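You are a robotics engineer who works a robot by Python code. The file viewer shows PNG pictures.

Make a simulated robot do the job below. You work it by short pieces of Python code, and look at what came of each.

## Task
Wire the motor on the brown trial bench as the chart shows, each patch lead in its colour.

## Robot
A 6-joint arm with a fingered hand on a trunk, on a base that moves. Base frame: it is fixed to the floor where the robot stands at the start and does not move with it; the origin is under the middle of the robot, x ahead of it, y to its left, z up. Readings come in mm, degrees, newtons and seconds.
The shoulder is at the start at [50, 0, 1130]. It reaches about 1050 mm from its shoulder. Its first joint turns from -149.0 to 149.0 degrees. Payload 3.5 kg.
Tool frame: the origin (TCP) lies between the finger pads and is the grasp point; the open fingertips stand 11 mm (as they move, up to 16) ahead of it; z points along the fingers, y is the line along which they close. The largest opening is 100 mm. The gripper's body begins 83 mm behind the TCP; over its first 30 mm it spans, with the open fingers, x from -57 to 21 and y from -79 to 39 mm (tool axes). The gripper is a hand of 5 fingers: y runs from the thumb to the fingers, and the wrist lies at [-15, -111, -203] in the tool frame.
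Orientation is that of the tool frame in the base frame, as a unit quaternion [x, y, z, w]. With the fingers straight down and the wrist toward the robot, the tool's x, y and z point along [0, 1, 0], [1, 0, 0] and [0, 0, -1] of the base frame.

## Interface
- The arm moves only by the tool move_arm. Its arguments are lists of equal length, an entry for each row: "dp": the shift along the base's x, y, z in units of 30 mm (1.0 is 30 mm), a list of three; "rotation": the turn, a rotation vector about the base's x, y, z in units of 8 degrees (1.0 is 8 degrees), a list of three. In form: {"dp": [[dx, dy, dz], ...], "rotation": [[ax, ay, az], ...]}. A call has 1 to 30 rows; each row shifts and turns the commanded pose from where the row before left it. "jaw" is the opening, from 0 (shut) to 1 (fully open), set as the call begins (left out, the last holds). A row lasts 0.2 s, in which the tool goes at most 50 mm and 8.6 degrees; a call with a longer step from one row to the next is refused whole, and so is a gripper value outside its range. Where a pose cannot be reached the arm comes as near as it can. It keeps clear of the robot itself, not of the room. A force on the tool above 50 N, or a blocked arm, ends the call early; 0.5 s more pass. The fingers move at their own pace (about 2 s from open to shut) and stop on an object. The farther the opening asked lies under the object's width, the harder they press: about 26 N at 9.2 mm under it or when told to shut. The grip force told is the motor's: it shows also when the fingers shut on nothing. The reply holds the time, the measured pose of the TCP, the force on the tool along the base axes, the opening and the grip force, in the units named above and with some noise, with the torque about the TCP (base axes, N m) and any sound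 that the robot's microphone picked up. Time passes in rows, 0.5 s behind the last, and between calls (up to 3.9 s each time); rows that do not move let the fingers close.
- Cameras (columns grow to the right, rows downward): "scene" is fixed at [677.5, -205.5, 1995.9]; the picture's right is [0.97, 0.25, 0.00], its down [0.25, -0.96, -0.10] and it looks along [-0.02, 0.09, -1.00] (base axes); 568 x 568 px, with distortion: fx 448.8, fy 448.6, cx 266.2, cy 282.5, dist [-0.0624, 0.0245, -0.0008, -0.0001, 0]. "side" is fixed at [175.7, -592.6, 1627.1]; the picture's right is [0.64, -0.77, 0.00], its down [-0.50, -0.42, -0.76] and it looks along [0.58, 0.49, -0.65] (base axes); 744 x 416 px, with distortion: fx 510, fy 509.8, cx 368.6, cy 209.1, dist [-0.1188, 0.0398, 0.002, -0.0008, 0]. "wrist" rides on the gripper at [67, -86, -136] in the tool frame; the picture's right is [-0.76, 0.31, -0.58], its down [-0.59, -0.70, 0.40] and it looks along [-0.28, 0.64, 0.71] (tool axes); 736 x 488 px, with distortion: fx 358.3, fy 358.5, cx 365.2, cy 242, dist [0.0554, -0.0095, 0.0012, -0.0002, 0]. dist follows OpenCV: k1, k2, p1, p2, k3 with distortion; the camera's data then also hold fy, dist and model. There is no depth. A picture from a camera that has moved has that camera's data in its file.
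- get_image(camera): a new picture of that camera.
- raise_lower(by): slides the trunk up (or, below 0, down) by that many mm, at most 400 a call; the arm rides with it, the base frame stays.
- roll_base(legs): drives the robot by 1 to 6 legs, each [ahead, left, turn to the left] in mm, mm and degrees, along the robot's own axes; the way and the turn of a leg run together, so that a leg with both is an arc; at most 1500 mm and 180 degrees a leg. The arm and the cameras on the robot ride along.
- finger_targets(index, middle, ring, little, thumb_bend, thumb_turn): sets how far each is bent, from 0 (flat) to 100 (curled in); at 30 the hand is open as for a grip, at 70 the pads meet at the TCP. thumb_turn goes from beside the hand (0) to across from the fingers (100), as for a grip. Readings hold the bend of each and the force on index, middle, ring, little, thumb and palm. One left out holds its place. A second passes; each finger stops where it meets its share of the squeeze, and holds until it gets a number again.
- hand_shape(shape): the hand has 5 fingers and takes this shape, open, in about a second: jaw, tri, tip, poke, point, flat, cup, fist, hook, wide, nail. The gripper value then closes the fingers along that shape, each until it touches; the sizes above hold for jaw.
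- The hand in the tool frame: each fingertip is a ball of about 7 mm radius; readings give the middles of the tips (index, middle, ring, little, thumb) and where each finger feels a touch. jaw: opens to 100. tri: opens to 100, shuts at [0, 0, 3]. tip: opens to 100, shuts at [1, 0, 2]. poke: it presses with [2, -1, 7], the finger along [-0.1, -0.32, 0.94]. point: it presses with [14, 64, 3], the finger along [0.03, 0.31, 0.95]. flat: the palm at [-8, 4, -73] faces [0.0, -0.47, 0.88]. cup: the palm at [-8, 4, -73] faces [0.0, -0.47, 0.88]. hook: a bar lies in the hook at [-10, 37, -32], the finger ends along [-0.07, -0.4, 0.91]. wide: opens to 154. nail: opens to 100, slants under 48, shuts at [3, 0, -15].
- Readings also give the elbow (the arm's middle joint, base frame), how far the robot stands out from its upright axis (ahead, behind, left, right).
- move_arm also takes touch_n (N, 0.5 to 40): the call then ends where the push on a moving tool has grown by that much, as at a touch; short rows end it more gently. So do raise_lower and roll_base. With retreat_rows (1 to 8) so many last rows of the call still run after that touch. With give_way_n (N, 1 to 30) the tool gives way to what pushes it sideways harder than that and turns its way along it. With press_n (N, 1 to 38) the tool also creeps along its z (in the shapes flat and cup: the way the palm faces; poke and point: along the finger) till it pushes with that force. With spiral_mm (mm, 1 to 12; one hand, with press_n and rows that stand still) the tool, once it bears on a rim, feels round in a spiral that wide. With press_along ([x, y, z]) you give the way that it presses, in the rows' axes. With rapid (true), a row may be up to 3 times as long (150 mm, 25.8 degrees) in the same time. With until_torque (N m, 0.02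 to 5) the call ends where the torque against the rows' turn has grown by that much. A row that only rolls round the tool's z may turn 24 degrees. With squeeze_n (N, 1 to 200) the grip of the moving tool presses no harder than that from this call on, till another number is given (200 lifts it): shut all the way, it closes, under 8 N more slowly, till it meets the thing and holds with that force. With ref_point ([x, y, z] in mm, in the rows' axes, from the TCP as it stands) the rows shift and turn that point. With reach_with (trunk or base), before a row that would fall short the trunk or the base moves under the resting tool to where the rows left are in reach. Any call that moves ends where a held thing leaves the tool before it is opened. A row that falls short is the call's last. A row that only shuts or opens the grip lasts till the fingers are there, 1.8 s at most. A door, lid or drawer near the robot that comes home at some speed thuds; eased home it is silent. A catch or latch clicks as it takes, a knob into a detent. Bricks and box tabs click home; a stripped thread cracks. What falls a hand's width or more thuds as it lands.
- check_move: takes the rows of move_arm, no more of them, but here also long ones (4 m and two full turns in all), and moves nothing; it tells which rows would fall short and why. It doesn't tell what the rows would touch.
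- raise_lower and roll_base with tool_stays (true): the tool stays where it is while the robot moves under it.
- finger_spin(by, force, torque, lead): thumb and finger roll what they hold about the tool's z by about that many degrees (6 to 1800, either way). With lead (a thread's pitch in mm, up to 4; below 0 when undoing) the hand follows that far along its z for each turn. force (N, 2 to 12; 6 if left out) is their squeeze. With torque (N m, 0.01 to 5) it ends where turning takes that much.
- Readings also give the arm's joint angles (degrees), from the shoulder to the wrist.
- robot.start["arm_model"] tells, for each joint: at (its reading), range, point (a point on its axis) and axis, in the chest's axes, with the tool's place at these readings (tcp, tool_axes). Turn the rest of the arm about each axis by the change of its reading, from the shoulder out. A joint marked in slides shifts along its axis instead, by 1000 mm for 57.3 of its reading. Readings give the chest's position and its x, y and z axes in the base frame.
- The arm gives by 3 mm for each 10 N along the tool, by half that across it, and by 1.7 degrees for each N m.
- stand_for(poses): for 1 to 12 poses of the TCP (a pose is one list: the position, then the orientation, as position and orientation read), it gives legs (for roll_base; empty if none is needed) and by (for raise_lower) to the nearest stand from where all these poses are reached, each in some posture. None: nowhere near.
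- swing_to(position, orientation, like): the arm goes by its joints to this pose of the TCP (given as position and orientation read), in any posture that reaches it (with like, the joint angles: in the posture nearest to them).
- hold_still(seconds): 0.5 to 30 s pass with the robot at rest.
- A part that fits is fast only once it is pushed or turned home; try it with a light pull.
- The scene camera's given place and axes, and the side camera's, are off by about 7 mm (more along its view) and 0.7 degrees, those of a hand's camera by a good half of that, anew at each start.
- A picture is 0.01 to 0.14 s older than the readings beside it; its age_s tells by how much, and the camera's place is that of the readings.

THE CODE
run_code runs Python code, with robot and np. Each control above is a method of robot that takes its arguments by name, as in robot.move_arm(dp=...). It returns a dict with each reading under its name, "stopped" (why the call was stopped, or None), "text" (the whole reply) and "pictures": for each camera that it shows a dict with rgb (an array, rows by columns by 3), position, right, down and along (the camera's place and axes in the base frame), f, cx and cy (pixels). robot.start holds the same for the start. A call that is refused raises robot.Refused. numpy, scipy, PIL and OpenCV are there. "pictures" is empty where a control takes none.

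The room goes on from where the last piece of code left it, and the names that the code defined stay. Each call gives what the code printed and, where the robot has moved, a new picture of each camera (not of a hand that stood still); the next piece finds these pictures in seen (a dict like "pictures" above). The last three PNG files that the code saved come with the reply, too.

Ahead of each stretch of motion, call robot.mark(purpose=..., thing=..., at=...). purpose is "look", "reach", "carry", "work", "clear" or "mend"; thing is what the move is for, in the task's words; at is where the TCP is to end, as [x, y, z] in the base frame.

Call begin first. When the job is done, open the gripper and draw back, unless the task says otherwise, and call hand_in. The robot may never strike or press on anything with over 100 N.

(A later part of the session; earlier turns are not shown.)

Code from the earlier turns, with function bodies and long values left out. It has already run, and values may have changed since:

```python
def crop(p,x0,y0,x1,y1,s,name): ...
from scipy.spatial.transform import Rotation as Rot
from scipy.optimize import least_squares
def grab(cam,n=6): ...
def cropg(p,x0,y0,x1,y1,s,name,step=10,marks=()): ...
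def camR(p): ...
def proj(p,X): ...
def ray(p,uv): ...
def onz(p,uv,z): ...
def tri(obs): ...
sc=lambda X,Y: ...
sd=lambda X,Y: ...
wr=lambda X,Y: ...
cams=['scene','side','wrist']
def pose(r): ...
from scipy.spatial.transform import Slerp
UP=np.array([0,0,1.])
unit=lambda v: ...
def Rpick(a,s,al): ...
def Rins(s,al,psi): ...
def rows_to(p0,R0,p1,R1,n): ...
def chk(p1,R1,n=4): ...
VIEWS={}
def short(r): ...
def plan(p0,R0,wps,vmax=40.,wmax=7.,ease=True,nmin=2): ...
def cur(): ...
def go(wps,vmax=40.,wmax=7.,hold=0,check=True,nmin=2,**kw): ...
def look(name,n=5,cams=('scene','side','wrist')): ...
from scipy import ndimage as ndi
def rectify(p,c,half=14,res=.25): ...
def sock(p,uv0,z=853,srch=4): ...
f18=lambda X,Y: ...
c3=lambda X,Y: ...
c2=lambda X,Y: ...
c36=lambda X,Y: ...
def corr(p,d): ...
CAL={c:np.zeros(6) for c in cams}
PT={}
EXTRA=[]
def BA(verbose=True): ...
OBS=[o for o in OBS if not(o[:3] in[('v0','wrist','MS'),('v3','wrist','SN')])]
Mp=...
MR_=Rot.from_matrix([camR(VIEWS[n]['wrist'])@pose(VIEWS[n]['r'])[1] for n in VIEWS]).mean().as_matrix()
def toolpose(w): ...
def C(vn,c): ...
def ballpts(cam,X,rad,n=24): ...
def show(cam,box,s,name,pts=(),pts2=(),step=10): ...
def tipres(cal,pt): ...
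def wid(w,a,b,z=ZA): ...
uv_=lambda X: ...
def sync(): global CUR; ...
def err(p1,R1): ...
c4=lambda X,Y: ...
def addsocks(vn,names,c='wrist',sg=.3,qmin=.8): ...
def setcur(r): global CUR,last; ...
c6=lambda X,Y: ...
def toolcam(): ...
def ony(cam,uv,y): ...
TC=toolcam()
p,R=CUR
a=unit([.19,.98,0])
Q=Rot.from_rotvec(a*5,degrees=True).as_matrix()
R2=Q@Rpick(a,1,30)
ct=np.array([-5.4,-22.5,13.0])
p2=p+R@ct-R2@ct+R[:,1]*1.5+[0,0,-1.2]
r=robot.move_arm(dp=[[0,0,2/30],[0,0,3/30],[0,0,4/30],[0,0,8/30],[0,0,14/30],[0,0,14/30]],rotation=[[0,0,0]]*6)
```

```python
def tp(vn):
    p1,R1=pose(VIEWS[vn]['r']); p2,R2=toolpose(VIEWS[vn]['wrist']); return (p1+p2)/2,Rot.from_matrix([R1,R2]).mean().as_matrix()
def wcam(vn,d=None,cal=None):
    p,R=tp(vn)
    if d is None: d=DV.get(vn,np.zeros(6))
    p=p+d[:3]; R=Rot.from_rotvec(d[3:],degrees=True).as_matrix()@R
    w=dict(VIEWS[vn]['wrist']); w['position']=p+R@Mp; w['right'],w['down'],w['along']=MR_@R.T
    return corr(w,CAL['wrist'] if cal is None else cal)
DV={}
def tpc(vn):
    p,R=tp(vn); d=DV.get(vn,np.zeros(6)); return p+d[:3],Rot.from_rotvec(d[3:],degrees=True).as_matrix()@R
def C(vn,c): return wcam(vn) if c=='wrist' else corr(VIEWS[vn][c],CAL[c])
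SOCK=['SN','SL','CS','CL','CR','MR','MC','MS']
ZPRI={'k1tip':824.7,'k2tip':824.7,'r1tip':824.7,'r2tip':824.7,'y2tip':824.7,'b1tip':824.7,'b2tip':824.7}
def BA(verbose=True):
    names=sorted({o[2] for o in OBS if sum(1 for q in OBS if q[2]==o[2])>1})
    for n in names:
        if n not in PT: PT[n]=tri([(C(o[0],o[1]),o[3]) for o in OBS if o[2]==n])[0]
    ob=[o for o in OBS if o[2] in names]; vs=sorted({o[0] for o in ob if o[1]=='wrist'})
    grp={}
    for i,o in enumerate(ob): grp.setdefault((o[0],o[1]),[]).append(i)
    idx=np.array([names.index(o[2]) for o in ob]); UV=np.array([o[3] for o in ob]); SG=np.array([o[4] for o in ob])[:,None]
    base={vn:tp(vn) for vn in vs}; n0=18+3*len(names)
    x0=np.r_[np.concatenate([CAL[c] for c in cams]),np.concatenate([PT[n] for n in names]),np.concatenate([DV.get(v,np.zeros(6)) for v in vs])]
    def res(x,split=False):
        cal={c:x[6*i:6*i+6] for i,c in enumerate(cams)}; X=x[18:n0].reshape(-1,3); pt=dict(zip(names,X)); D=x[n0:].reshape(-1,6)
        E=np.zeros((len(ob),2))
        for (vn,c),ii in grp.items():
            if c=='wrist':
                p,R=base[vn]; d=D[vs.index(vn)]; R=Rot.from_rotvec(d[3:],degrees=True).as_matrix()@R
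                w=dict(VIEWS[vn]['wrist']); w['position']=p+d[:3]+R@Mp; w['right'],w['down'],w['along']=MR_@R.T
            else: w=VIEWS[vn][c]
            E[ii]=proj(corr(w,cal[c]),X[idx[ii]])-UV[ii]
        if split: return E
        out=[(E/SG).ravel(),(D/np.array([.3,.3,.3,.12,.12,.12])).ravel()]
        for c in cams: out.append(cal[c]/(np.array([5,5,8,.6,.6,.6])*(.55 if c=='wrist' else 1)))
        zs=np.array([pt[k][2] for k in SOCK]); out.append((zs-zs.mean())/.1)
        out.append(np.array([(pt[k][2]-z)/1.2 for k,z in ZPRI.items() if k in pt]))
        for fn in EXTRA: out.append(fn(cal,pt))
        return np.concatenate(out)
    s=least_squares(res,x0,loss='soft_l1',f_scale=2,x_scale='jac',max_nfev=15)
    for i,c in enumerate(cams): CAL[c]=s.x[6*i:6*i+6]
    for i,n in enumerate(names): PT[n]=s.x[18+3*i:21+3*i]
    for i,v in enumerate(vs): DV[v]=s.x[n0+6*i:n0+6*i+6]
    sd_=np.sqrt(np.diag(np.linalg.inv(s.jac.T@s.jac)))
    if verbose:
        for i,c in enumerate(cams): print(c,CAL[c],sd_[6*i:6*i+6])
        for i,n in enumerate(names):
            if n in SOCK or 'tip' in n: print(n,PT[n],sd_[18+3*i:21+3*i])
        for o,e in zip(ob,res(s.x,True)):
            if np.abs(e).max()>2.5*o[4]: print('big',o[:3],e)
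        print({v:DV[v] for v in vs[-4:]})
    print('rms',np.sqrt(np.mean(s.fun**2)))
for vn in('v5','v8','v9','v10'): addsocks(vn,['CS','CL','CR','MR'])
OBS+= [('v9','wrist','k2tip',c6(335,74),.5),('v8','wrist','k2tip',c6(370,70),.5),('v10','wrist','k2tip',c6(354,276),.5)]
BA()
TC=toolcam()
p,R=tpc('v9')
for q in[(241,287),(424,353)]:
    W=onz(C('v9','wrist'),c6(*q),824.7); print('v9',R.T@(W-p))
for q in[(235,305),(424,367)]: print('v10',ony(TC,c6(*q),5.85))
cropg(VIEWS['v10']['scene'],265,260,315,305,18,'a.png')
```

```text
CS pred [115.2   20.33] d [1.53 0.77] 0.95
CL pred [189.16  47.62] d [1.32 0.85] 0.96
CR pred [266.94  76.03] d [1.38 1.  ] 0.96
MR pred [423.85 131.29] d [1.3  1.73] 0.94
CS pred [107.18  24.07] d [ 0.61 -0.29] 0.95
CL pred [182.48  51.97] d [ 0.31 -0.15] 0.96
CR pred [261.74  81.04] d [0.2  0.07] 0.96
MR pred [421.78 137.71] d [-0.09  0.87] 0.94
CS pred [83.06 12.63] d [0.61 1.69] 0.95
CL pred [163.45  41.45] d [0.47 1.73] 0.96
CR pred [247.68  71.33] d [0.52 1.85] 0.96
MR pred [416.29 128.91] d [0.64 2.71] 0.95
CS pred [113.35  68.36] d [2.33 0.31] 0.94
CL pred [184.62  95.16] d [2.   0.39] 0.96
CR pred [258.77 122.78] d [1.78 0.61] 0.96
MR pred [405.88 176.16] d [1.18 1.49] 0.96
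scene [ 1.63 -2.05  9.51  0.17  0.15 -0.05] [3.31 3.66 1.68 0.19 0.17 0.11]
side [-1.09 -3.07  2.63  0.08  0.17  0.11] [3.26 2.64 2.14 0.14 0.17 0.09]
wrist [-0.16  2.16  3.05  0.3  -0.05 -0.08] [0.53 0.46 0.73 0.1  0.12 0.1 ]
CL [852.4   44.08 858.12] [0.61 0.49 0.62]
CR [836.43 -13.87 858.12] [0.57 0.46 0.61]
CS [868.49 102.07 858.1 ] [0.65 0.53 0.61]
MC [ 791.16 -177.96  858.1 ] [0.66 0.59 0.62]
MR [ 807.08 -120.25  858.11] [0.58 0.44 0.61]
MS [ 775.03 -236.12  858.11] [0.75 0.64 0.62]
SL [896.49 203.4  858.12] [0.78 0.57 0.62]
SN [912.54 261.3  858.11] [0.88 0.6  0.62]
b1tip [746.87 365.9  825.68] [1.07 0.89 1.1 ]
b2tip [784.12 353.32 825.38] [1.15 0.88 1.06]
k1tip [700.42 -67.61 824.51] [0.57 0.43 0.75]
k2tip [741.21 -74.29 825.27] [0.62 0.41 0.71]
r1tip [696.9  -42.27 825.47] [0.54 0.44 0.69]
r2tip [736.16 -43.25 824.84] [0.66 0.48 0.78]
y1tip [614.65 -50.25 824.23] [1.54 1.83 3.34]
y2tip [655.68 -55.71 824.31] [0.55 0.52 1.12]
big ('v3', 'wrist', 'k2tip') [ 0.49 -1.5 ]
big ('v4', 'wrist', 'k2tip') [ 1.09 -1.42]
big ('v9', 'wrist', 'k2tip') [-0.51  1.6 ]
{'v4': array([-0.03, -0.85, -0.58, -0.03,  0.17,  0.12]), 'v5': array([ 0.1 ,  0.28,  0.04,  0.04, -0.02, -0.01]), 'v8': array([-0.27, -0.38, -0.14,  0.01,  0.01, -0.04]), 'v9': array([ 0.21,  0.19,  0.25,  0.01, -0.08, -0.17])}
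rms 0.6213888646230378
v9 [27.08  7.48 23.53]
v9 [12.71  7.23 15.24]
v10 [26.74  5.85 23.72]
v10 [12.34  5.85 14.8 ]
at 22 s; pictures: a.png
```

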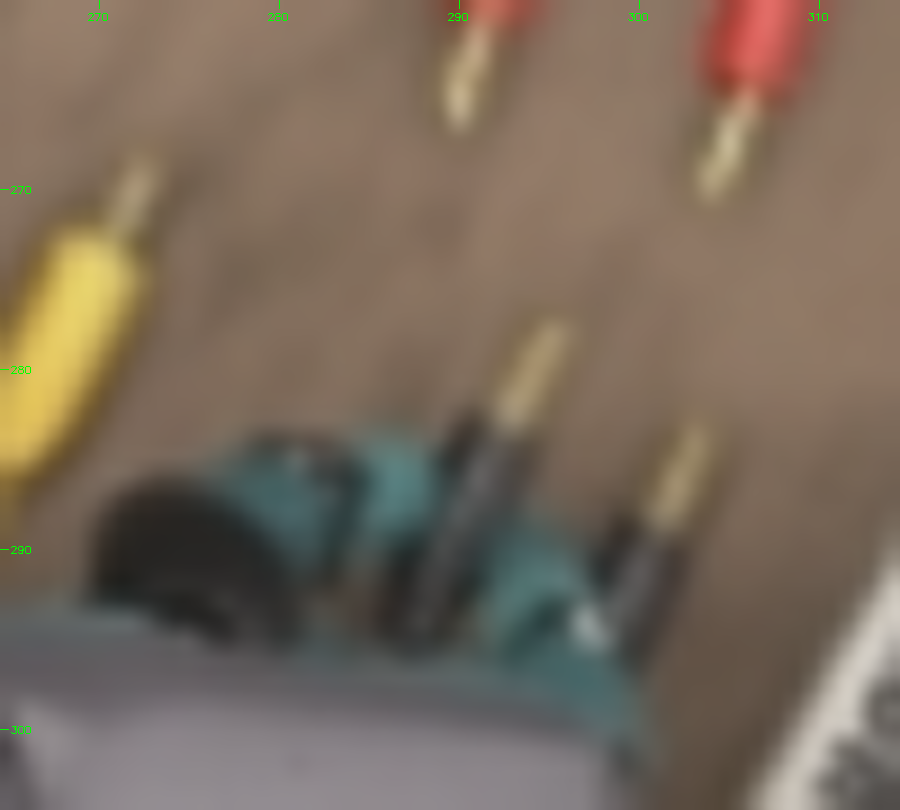

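```python
OBS=[o for o in OBS if not(o[2]=='k2tip' and o[0] in('v8','v9','v10'))]
BA(False)
tipT=np.array([26.8,6.,23.7]); dT=unit(tipT-np.array([12.4,6.,14.9]))
p,R=tpc('v10'); print(proj(C('v10','scene'),p+R@tipT),proj(C('v10','scene'),p+R@(tipT-17*dT)), 'seen',(558/18+264.5,318/18+259.5),(508/18+264.5,425/18+259.5))
def Rfor(dT,s,psi):
    al=np.degrees(np.arcsin(dT[2])); R0=Rins(s,al,psi); d=R0@dT
    ax=np.cross(d,-UP); n=np.linalg.norm(ax)
    return (Rot.from_rotvec(ax/n*np.arcsin(n)).as_matrix() if n>1e-9 else np.eye(3))@R0
def mid(Ra,Rb,t): return Slerp([0,1],Rot.from_matrix([Ra,Rb]))(t).as_matrix()
Ri=Rfor(dT,1,60); Th=PT['MC']+[0,0,25]-Ri@tipT; print(Th)
r=go([(np.array([735,-135,935.]),mid(CUR[1],Ri,.5)),(Th+[-8,3,18],mid(CUR[1],Ri,.92)),(Th,Ri)],vmax=25,wmax=6.5)
print(CUR[0]-Th)
v=look('v11')
show(C('v11','wrist'),(180,180,460,420),4.5,'a.png',[proj(C('v11','wrist'),PT[k]) for k in SOCK]+[proj(TC,tipT)])
cropg(v['side'],330,190,480,330,7,'b.png'); cropg(v['scene'],230,270,360,420,7,'c.png')
```

```text
rms 0.5052383270240486
[295.65 277.3 ] [292.81 283.36] seen (295.5, 277.1666666666667) (292.72222222222223, 283.1111111111111)
[ 782.22 -177.69  918.44]
t 25.5 pos [781.9, -176.7, 918.8] F [-0.6, 0.3, -0.3] M [-0.03, 0.0, -0.01] w 9.9 grip 11.5 ff [8.4, 0.0, 0.0, 0.0, 8.5, 0.0] stop None
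  tips [0.6, 15.0, 3.1] [0.2, -6.4, 2.8] J [14.4, 80.4, 0.0, 4.7, 32.3, -17.9, -105.3] trunk [-625.0, 85.0]
   ['touch: [[0.3, 11.0, 3.2], -, -, -, [-0.4, -1.3, 3.8]]', "joints allow a turn about the tool's z of: [10.0, -140.0]"]
[-0.47  0.54  0.29]
at 26 s; pictures: scene, wrist, side, a.png, b.png, c.png
```

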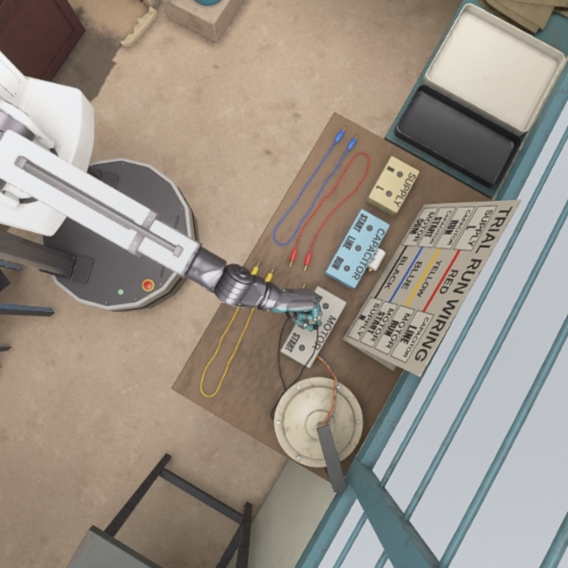

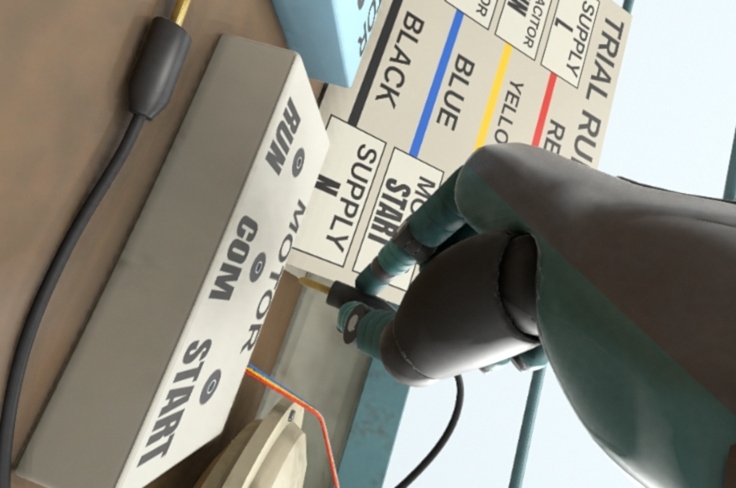

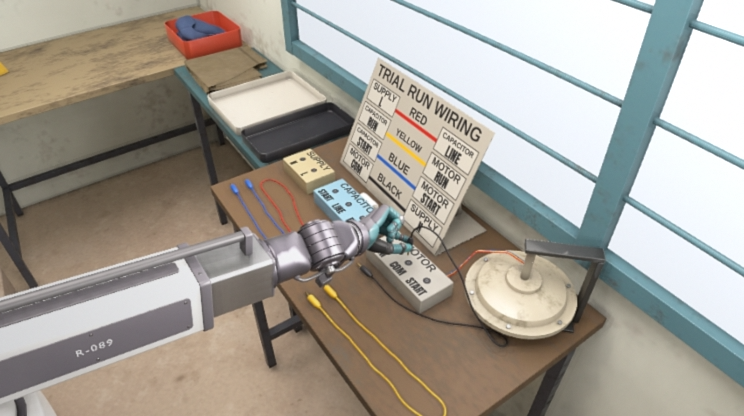

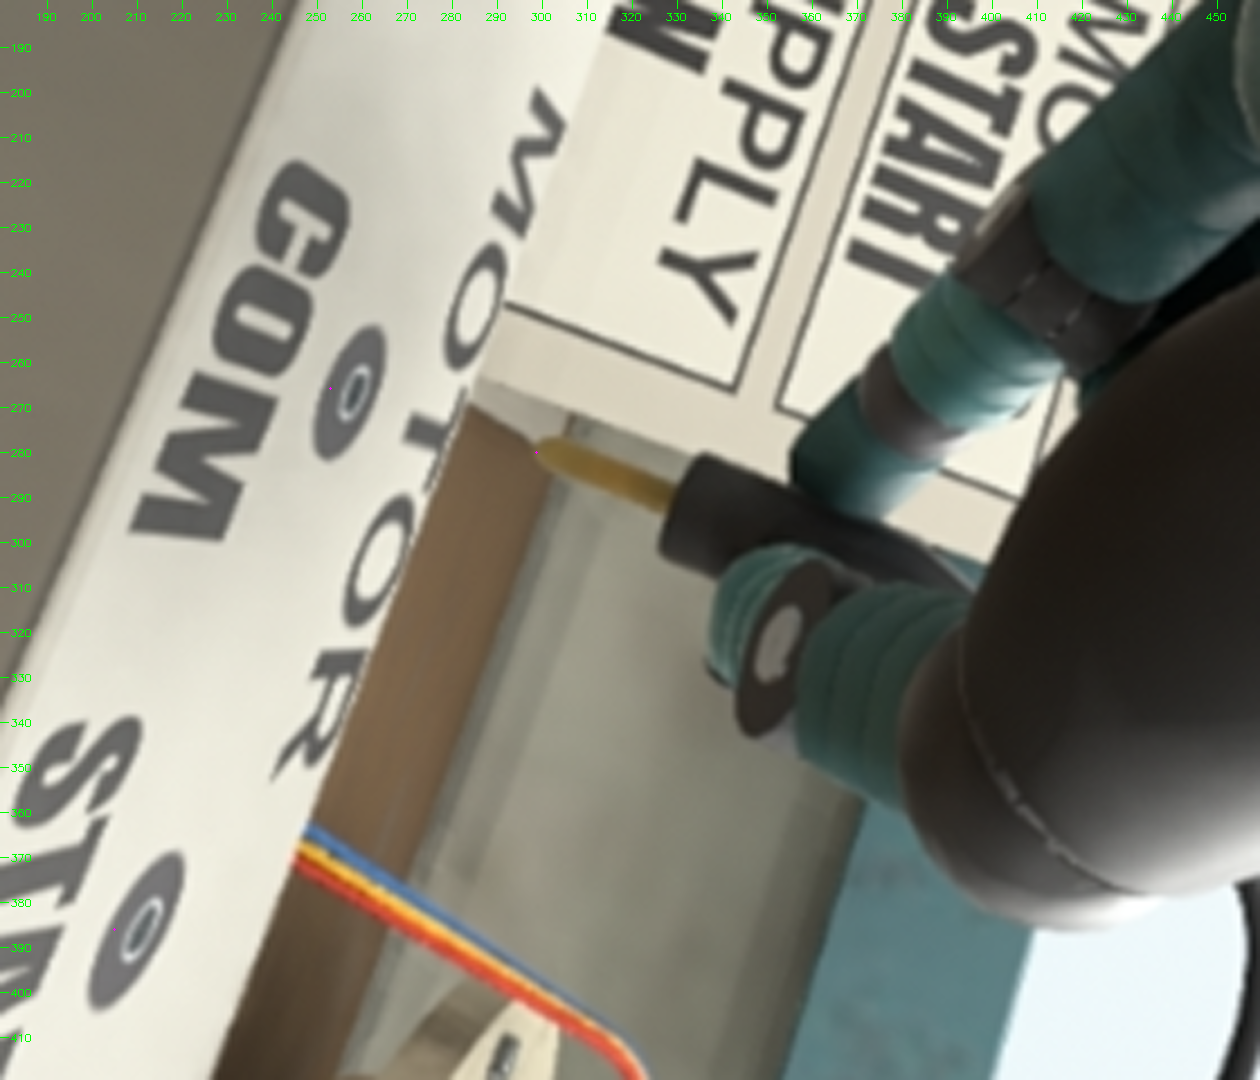

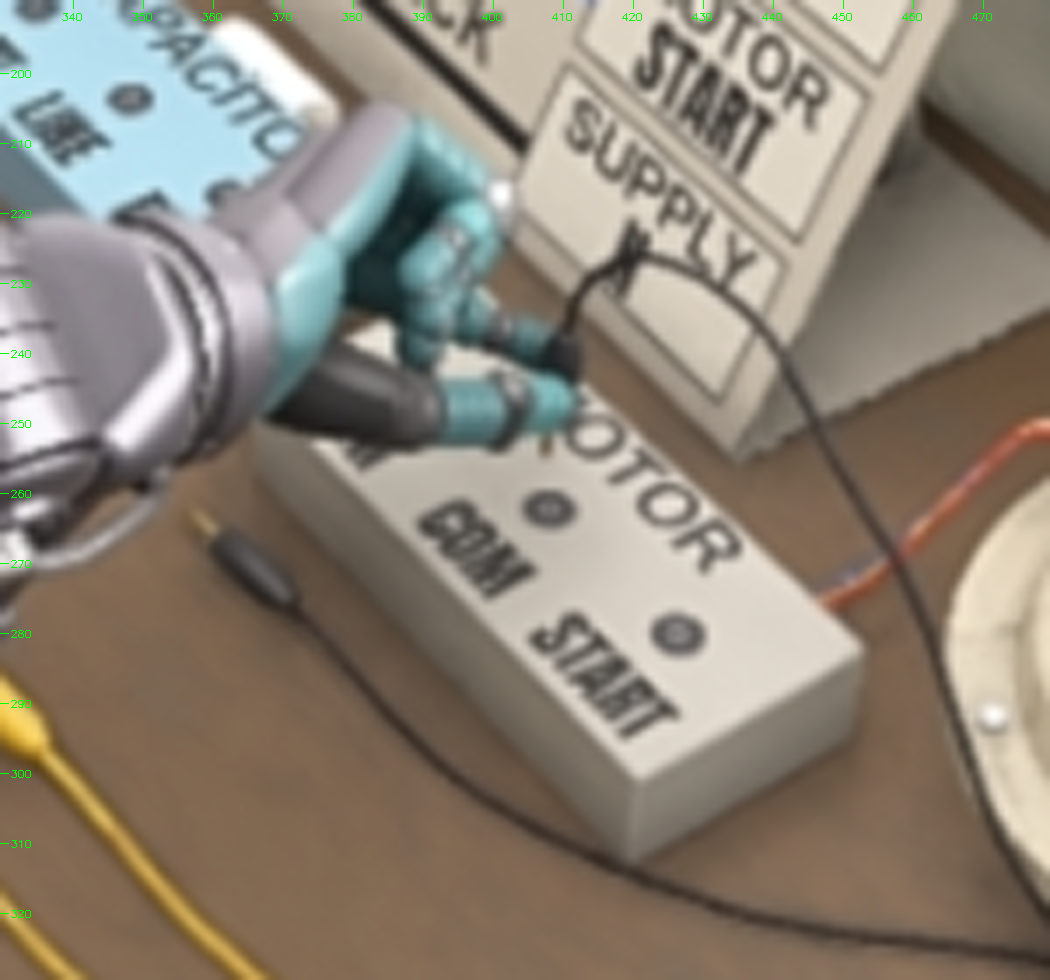

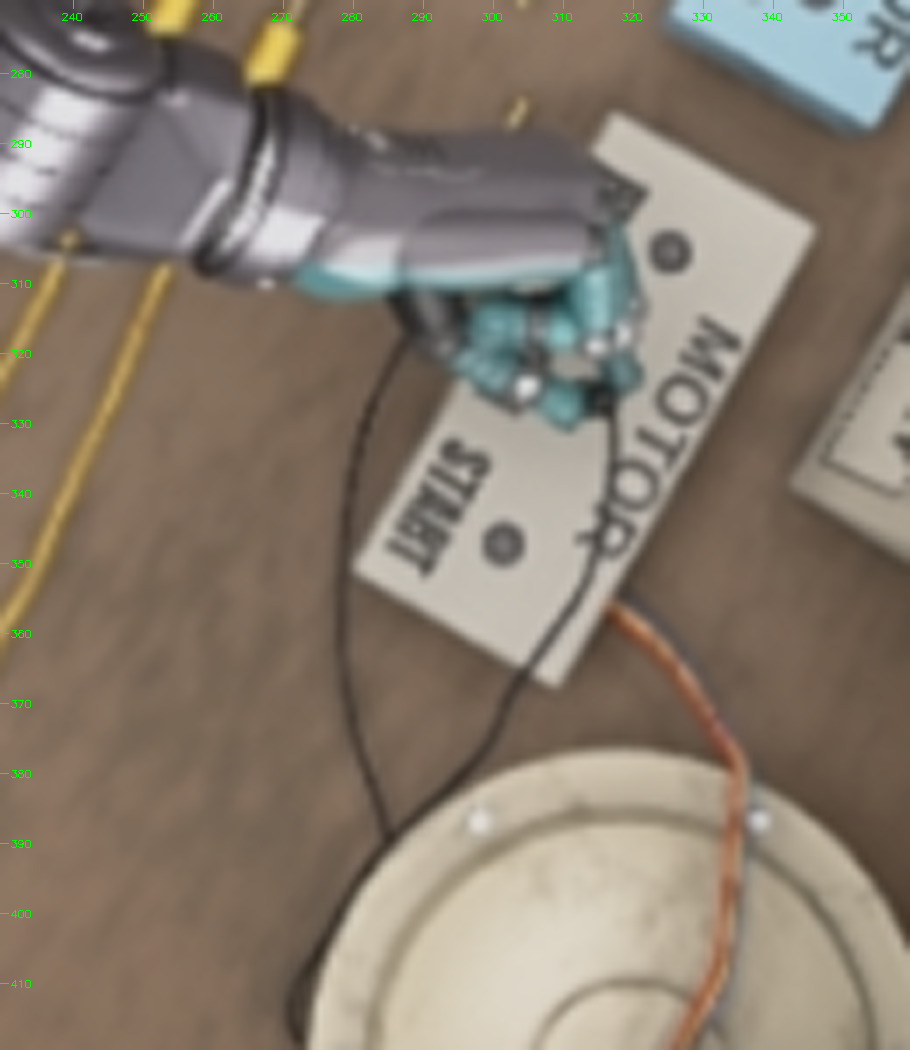

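```python
def addsocks(vn,names,c='wrist',sg=.3,qmin=.8,uvs=None,srch=6):
    cam=C(vn,c)
    for i,k in enumerate(names):
        u=proj(cam,PT[k]) if uvs is None else np.array(uvs[i],float); uv,q=sock(cam,u,PT[k][2],srch); print(k,'pred',proj(cam,PT[k]),'d',uv-proj(cam,PT[k]),round(q,2))
        if q>qmin: OBS.append((vn,c,k,uv,sg))
addsocks('v11',['MR','MC','MS'],uvs=[(299,162),(257.3,266.5),(210,386)],srch=4)
BA()
TC=toolcam()
c45=lambda X,Y:np.array([X/4.5+180-.5,Y/4.5+180-.5])
p,R=tpc('v11')
t1=ony(TC,c45(534,451),4.85); t0=ony(TC,c45(672,497),4.85); print(t1,t0,R@unit(t1-t0),p+R@t1-PT['MC'])
cs=C('v11','side'); show(cs,(390,225,430,275),22,'a.png',[proj(cs,p+R@t1),proj(cs,p+R@t0),proj(cs,PT['MC']),proj(cs,p+R@(t1-54*unit(t1-t0)))],step=5)
cs=C('v11','scene'); show(cs,(295,310,335,345),25,'b.png',[proj(cs,p+R@t1),proj(cs,p+R@(t1-45*unit(t1-t0)))],step=5)
```

```text
MR pred [293.63 161.18] d [4.32 1.13] 0.93
MC pred [252.82 265.79] d [4.74 0.92] 0.92
MS pred [204.89 385.85] d [5.47 0.15] 0.92
scene [ 0.93  0.11  9.76  0.03  0.12 -0.06] [3.13 3.51 1.56 0.18 0.16 0.1 ]
side [-1.28 -1.85  4.01 -0.02  0.19  0.12] [3.11 2.51 2.03 0.12 0.16 0.09]
wrist [-0.71  1.73  1.76  0.28 -0.08 -0.1 ] [0.47 0.44 0.54 0.1  0.11 0.08]
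CL [851.84  44.48 859.52] [0.56 0.36 0.4 ]
CR [835.87 -13.43 859.52] [0.54 0.32 0.4 ]
CS [867.96 102.44 859.48] [0.58 0.39 0.4 ]
MC [ 790.58 -177.47  859.51] [0.62 0.33 0.4 ]
MR [ 806.57 -119.72  859.51] [0.55 0.28 0.4 ]
MS [ 774.53 -235.48  859.53] [0.66 0.43 0.4 ]
SL [896.09 203.78 859.51] [0.68 0.45 0.4 ]
SN [912.18 261.67 859.51] [0.76 0.5  0.4 ]
b1tip [746.98 366.82 826.19] [0.97 0.86 1.2 ]
b2tip [784.3  354.19 825.83] [1.04 0.84 1.13]
k1tip [699.95 -66.96 825.23] [0.56 0.35 0.72]
k2tip [739.9  -73.49 825.67] [0.61 0.35 0.67]
r1tip [696.4  -41.59 826.31] [0.54 0.35 0.66]
r2tip [735.84 -42.57 825.57] [0.66 0.39 0.77]
y1tip [614.53 -49.81 825.39] [1.53 1.83 3.32]
y2tip [655.28 -54.83 824.45] [0.54 0.45 1.1 ]
{'v4': array([-0.24, -0.78, -0.64, -0.04,  0.09,  0.09]), 'v5': array([ 0.16,  0.29,  0.1 ,  0.03, -0.03, -0.  ]), 'v8': array([-0.12, -0.38, -0.07,  0.  ,  0.02, -0.02]), 'v9': array([ 0.49,  0.11,  0.27,  0.02, -0.05, -0.09])}
rms 0.5253841037727314
[28.33  4.85 21.98] [14.3   4.85 13.5 ] [-0.  0. -1.] [-2.62  0.81 23.22]
at 26 s; pictures: a.png, b.png
```

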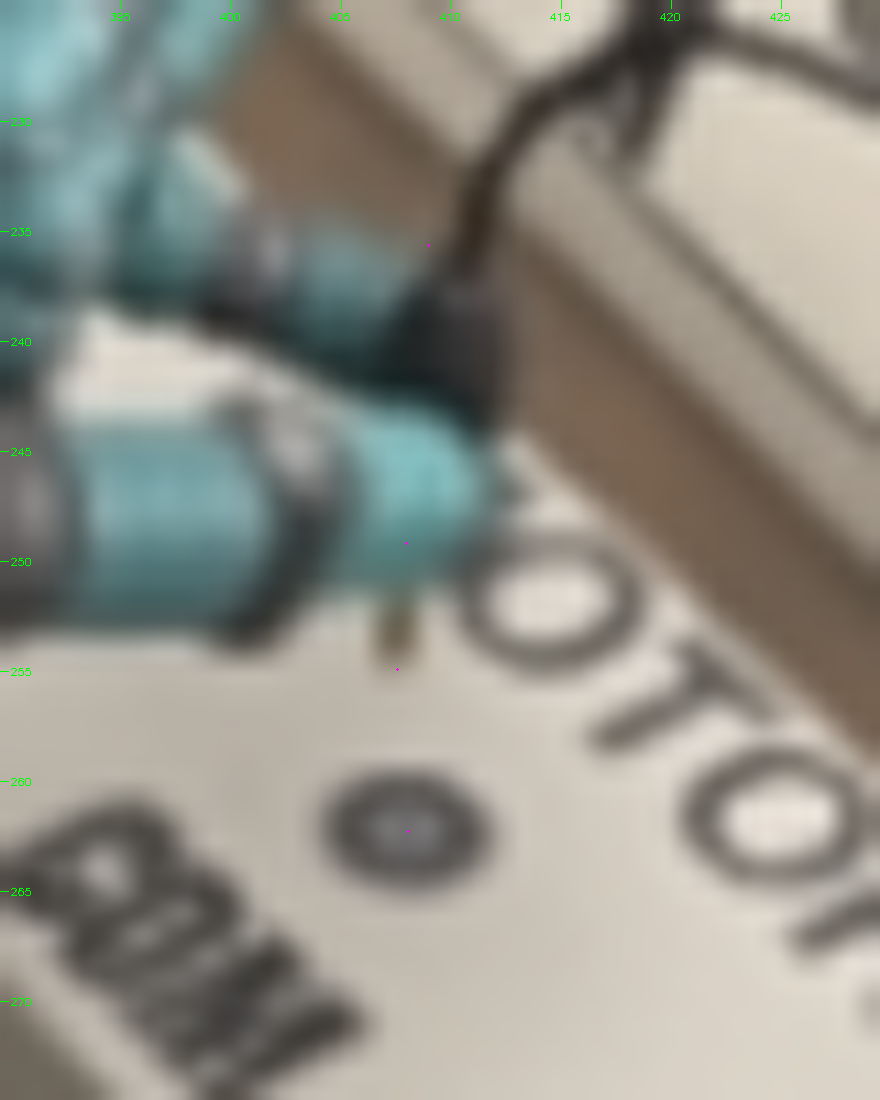

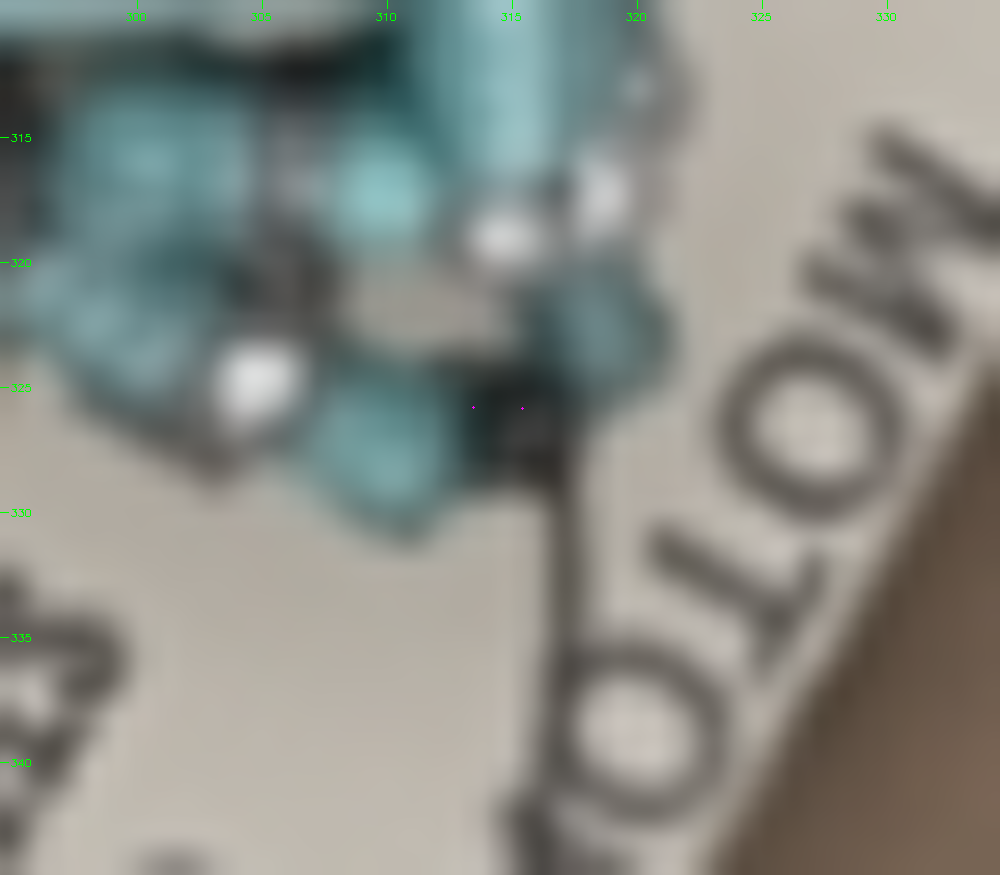

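```python
PROF=[(3.5,16.5,1.9),(19,44,6.5)]
def silh(cam,T,d,prof=PROF,step=1.):
    P=[];N=[]
    for s0,s1,rad in prof:
        for s in np.arange(s0,s1+.01,step):
            c=T-s*d; n=unit(np.cross(d,c-cam['position']))
            for sg in(1,-1): P.append(c+sg*rad*n); N.append(c+sg*(rad+1)*n)
    a=proj(cam,np.array(P)); b=proj(cam,np.array(N)); nn=b-a
    return a,nn/np.linalg.norm(nn,axis=1)[:,None]
def samp(img,uv): 
    return np.stack([ndi.map_coordinates(img[...,k],[uv[...,1],uv[...,0]],order=1,mode='nearest') for k in range(3)],-1)
def teal(c): return (c[...,1]>c[...,0]*1.18+3)&(c[...,2]>c[...,0]*1.15+3)&(c[...,2]<c[...,1]*1.2)
def fitplug(cam,T0,d0,prior,tipuv=None,rng=(3,2,1.5),prof=PROF,thr=8,mask=None,name=None,box=None):
    img=cam['rgb'].astype(float); T=np.array(T0,float); d=unit(d0)
    for R_ in rng:
        a,n=silh(cam,T,d,prof); t=np.arange(-R_-.5,R_+.51,.1)
        prof_=samp(img,a[:,None]+t[None,:,None]*n[:,None]); g=np.linalg.norm(prof_[:,10:]-prof_[:,:-10],axis=2); tt=t[5:-5]
        j=g.argmax(1); gm=g.max(1); off=np.array([np.sum(tt[(gi>.8*m)&(abs(tt-tt[k])<1)]*gi[(gi>.8*m)&(abs(tt-tt[k])<1)])/max(np.sum(gi[(gi>.8*m)&(abs(tt-tt[k])<1)]),1e-9) for gi,m,k in zip(g,gm,j)])
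        ok=(gm>thr)&(j>0)&(j<len(tt)-1)&~teal(samp(img,a-2*n))&~teal(samp(img,a+2*n))
        if mask is not None: ok&=mask(a)
        E=a+off[:,None]*n
        def res(x):
            dd=unit(x[3:6]); pr=[(s0,s1,r_+x[6+i]) for i,(s0,s1,r_) in enumerate(prof)]
            a2,_=silh(cam,x[:3],dd,pr); out=[(((a2-E)*n).sum(1)/.6)[ok],[(np.linalg.norm(x[3:6])-1)*100],x[6:]/.15,prior(x[:3],dd),(x[:3]-T0)/5]
            if tipuv is not None:
                u=proj(cam,x[:3]); ax=unit(u-proj(cam,x[:3]-dd)); out.append([(u-tipuv)@ax/.3])
            return np.concatenate(out)
        s=least_squares(res,np.r_[T,d,np.zeros(len(prof))],loss='cauchy'); T=s.x[:3]; d=unit(s.x[3:6])
    if name:
        a,_=silh(cam,T,d,prof); c=a.mean(0); show(cam,box or (c[0]-75,c[1]-55,c[0]+75,c[1]+55),7,name,np.r_[a,[proj(cam,T)]],E[ok])
    print('fit tip',T,'dir',np.round(d,3),'n',ok.sum(),'dr',s.x[6:])
    return T,d
def tcam(vn):
    t=toolcam(); t['rgb']=VIEWS[vn]['wrist']['rgb']; return t
def handprior(r,dy=0.,sd=.02):
    t=r['touch']; m=(np.array(t[0])+np.array(t[4]))/2
    return lambda T,d:[((T-((T-m)@d)*d)[1]-m[1])/.2,(d[1]-dy)/sd]
T10,d10=fitplug(tcam('v10'),ony(TC,c6(235,305),5.85),dT,handprior(VIEWS['v10']['r']),c6(235,305),name='a.png')
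T11,d11=fitplug(tcam('v11'),t1,t1-t0,handprior(VIEWS['v11']['r']),c45(532,450),name='b.png')
print(R@d11,p+R@T11-PT['MC'])
cs=C('v11','side'); print(proj(cs,p+R@T11),proj(cs,p+R@(T11-54*d11)))
cs=C('v11','scene'); print(proj(cs,p+R@(T11-45*d11)))
```

```text
fit tip [27.49  5.93 23.92] dir [0.88 0.   0.48] n 34 dr [-0.06 -0.11]
fit tip [28.92  4.94 20.9 ] dir [0.91 0.   0.41] n 56 dr [-0.17 -0.25]
[-0.08  0.09 -0.99] [-3.42  1.76 23.27]
[406.94 254.88] [411.48 235.63]
[316.21 327.31]
at 26 s; pictures: a.png, b.png
```

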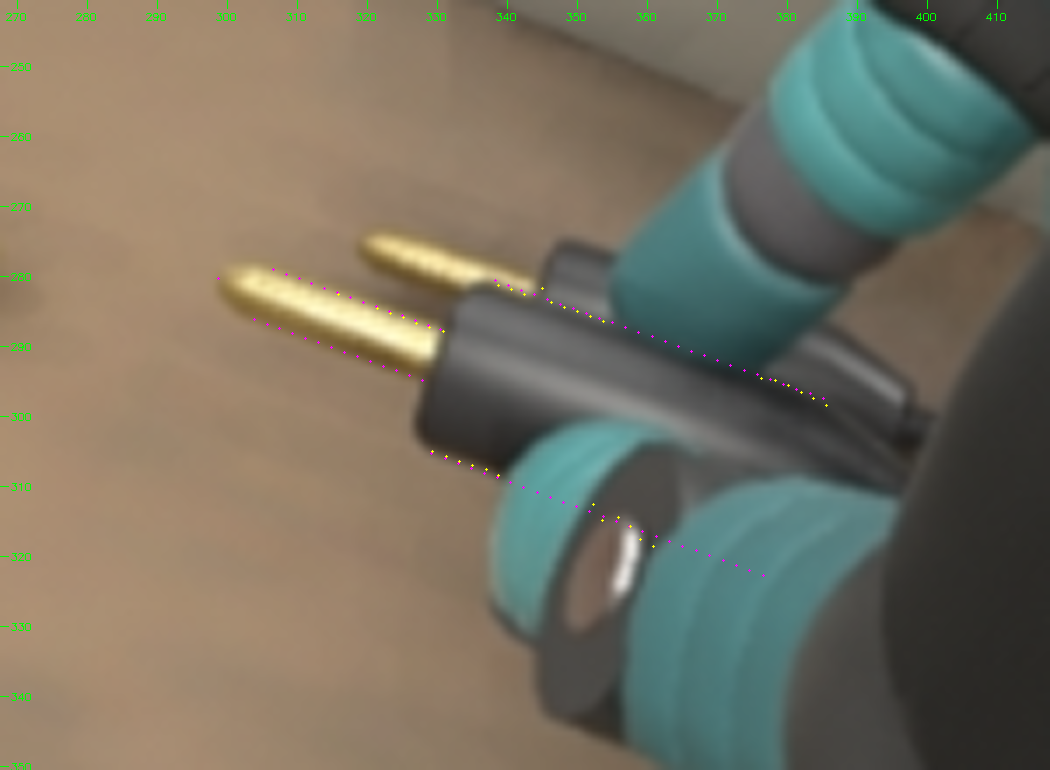

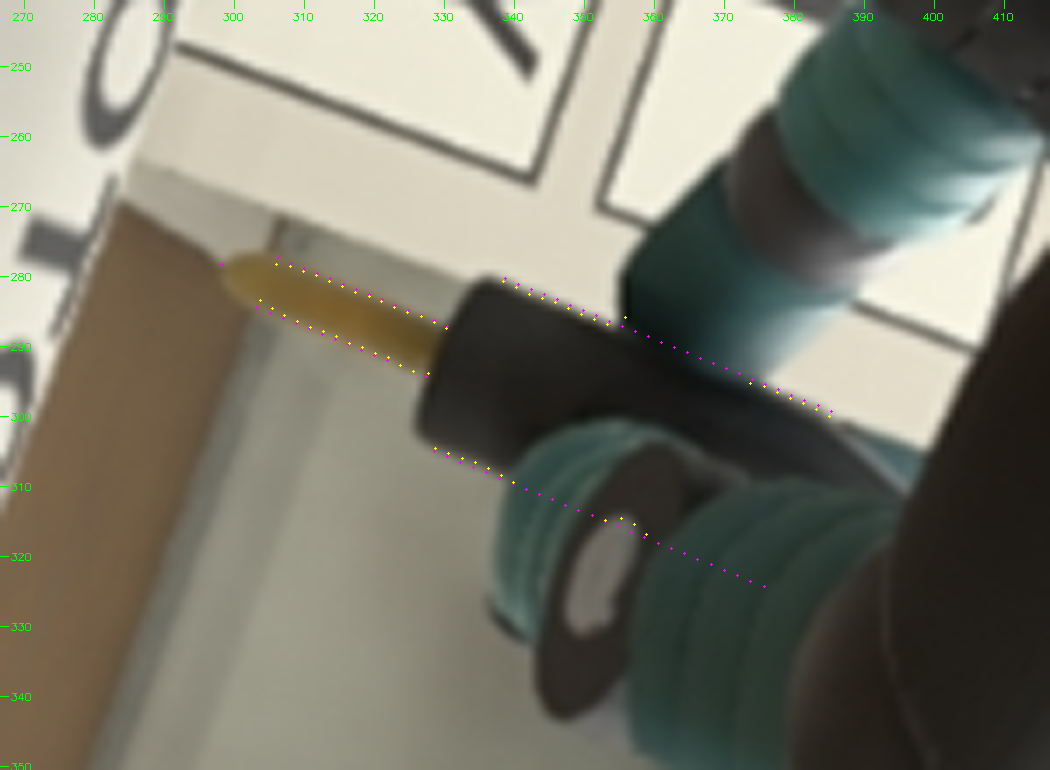

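```python
cs=C('v11','side'); cc=C('v11','scene'); p,R=tpc('v11'); hp=handprior(VIEWS['v11']['r'],sd=.03)
def pr(T,d): return np.r_[hp(T,d),(proj(cs,p+R@T)-[407.6,254.8])/[.15,.3],(proj(cs,p+R@(T-54*d))[0]-410.35)/.2,(proj(cc,p+R@(T-45*d))-[315.6,326.6])/.3,(proj(TC,T)-c45(532,450))/.3]
T11,d11=fitplug(tcam('v11'),t1,t1-t0,pr,name='a.png'); print(pr(T11,d11),R@d11,p+R@T11-PT['MC'])
def upright(R,dT):
    d=R@dT; ax=np.cross(d,-UP); n=np.linalg.norm(ax); return Rot.from_rotvec(ax/n*np.arcsin(n)).as_matrix()@R
Ri=upright(R,d11); Th=PT['MC']+[0,0,3.5]-Ri@T11
CUR=(p,R)
r=go([(Th,Ri)],vmax=8,wmax=2); print(CUR[0]-Th)
v=look('v12')
p,R=tpc('v12'); w=C('v12','wrist')
show(w,(240,230,400,350),7,'b.png',[proj(w,PT['MC']),proj(TC,T11)],[proj(w,np.r_[(p+R@T11)[:2],PT['MC'][2]])])
cs=C('v12','side'); show(cs,(390,230,430,275),22,'c.png',[proj(cs,p+R@T11),proj(cs,PT['MC']),proj(cs,p+R@(T11-54*d11))],step=5)
print(p+R@T11-PT['MC'])
```

```text
fit tip [28.76  5.83 22.61] dir [0.88 0.04 0.48] n 58 dr [-0.13 -0.3 ]
[-1.84  1.3   0.07 -0.04  0.48 -0.11  0.98  0.07 -4.58] [-0.01  0.06 -1.  ] [-1.71  1.28 22.52]
t 26.7 pos [783.1, -176.2, 899.1] F [-1.0, -0.4, 0.0] M [0.05, 0.03, 0.04] w 9.8 grip 11.7 ff [9.4, 0.0, 0.0, 0.0, 10.0, 0.1] stop None
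  tips [1.0, 14.0, 3.1] [1.8, -7.2, 2.7] J [13.4, 78.2, 0.0, 4.9, 30.4, -14.2, -106.5] trunk [-625.0, 85.0]
   ['touch: [[0.3, 9.8, 4.2], -, -, -, [1.6, -2.6, 4.6]]', "joints allow a turn about the tool's z of: [10.0, -150.0]"]
[-0.28  0.26  0.09]
[-0.39  0.35  3.6 ]
at 27 s; pictures: scene, wrist, side, a.png, b.png, c.png
```

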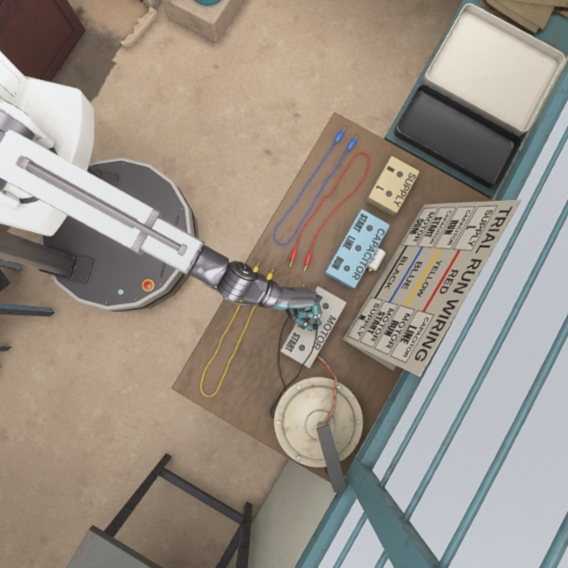

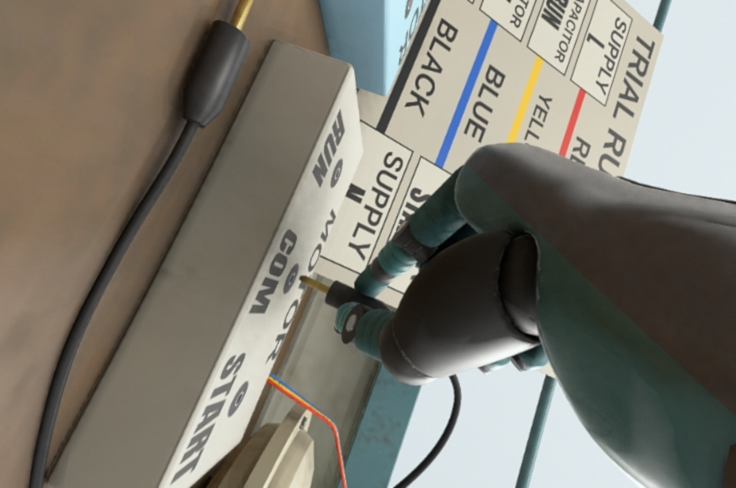

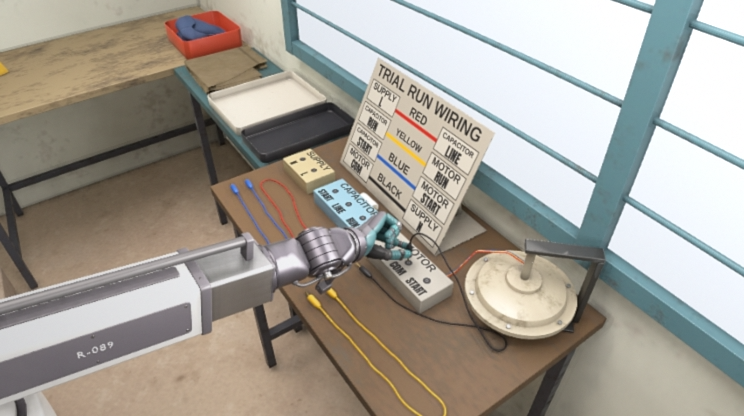

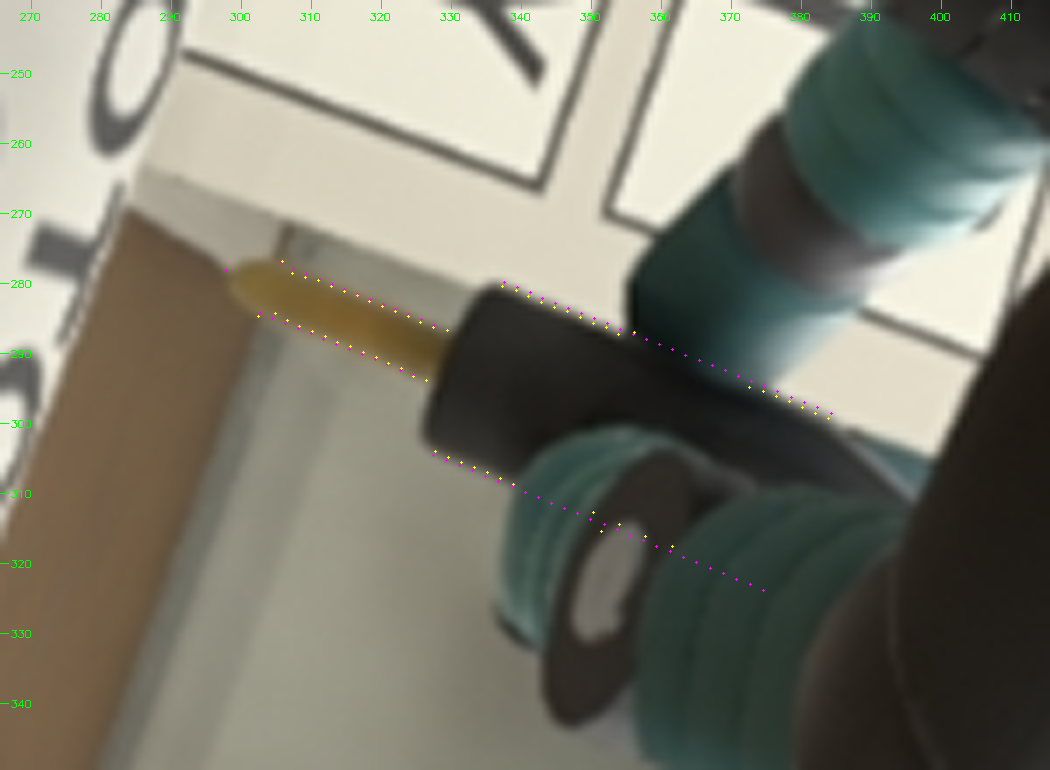

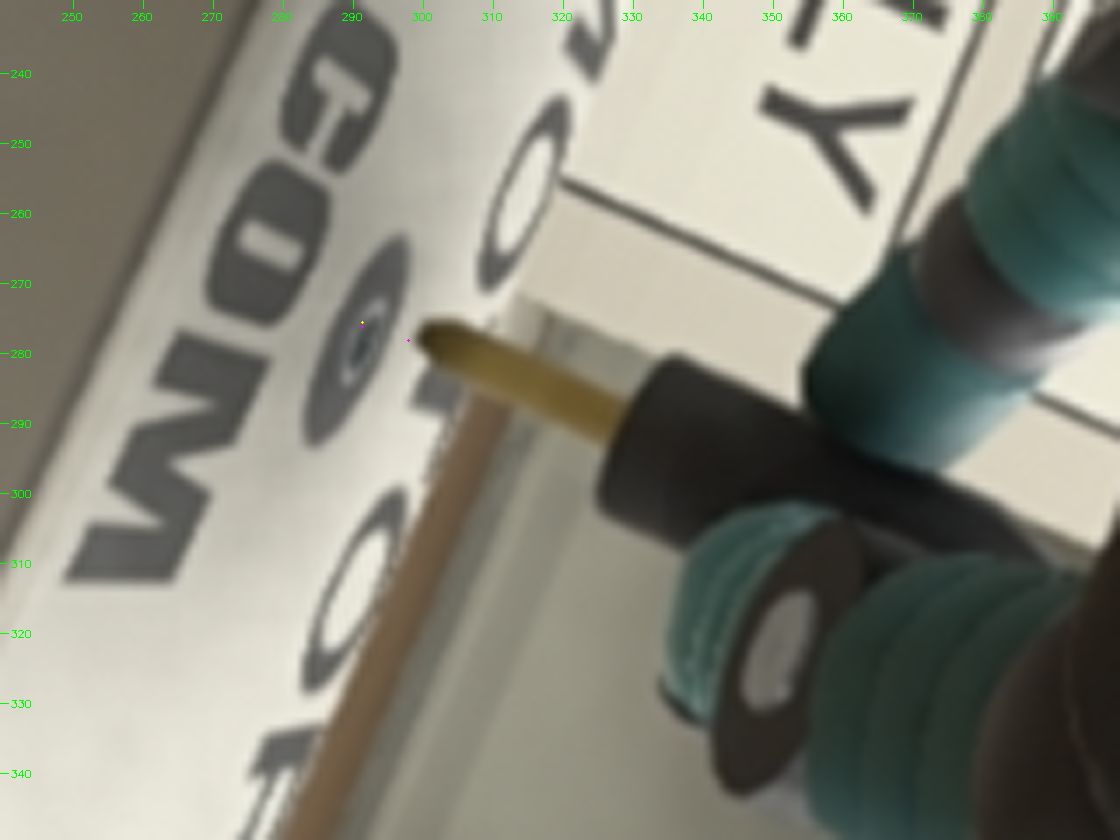

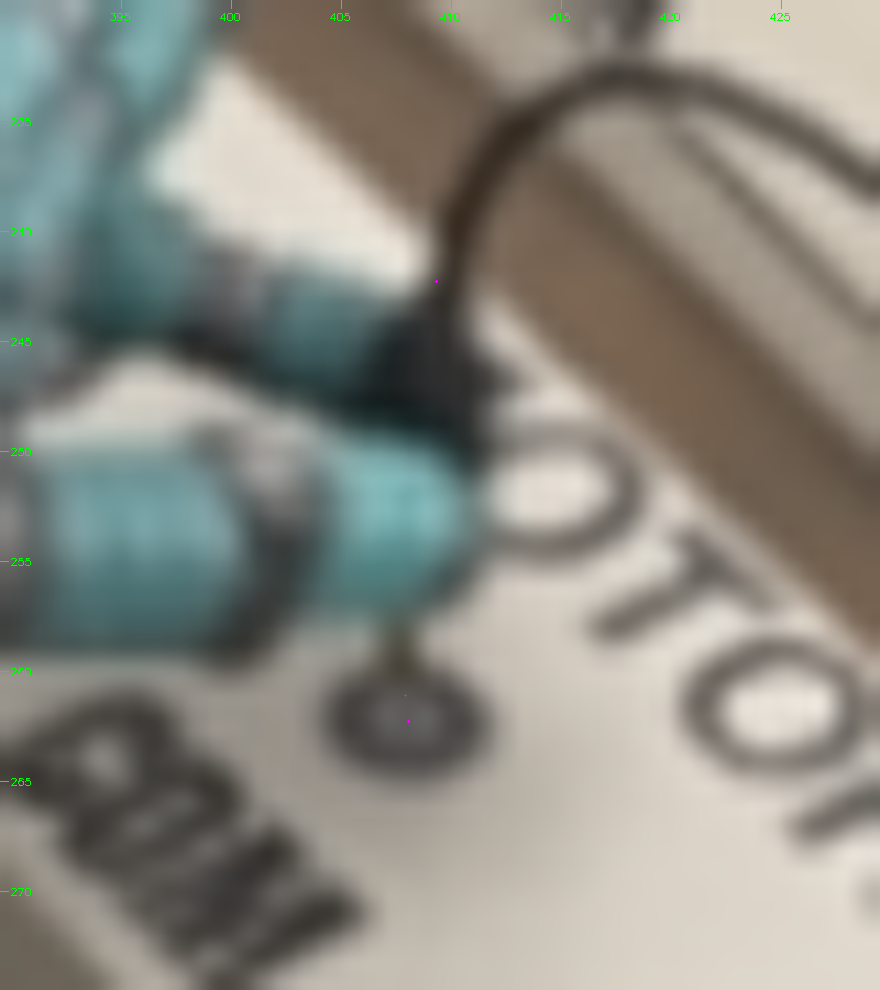

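```python
def aim(vn,k,tipuv,Tg,suv=None):
    w=C(vn,'wrist'); p,R=tpc(vn)
    if suv is None: suv,q=sock(w,proj(w,PT[k]),PT[k][2],6); print('socket px',suv,q)
    ds=ray(w,suv); Sx=w['position']+ds*((PT[k]-w['position'])@ds)
    dt=ray(w,np.array(tipuv,float)); Tx=w['position']+dt*((p+R@Tg-w['position'])@dt)
    print('tip->socket',Sx-Tx,'u,v',uv_(Sx-Tx)); return Sx-Tx
D=aim('v12','MC',(299.2,277.7),T11+[0,-.6,-.6],(291.2,278.4))
p,R=CUR
robot.mark(purpose='work',thing='black patch lead, first plug into MOTOR COM',at=list(p+D+[0,0,-18]))
r=go([(p+[D[0],D[1],-1.5],R),(p+[D[0],D[1],D[2]-10],R)],vmax=1.8,touch_n=3.)
print(CUR[0]-p)
v=look('v13',3)
show(C('v13','wrist'),(240,230,400,350),7,'b.png')
```

```text
tip->socket [ 0.71 -2.04 -3.95] u,v [ 1.23 -1.78]
t 29.3 pos [784.1, -177.2, 889.9] F [-0.2, 1.0, -0.7] M [0.02, 0.02, -0.02] w 3.3 grip 18.3 ff [14.2, 0.0, 0.0, 0.0, 14.2, 0.0] stop stopped in row 10: the force on the tool changed by as much as was asked; the commanded pose now lies on the row's line, as far along as the tool got
  tips [1.0, 12.6, 2.9] [2.1, -6.2, 4.2] J [13.7, 77.3, 0.0, 5.1, 33.1, -13.7, -109.3] trunk [-625.0, 85.0]
   ['touch: [[0.5, 9.9, 4.8], -, -, -, [0.3, -1.5, 5.1]]', "joints allow a turn about the tool's z of: [10.0, -150.0]", "stopped in row 10: the force on the tool changed by as much as was asked; the commanded pose now lies on the row's line, as far along as the tool got"]
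[ 0.71 -0.85 -9.58]
at 29 s; pictures: scene, wrist, side, b.png
```

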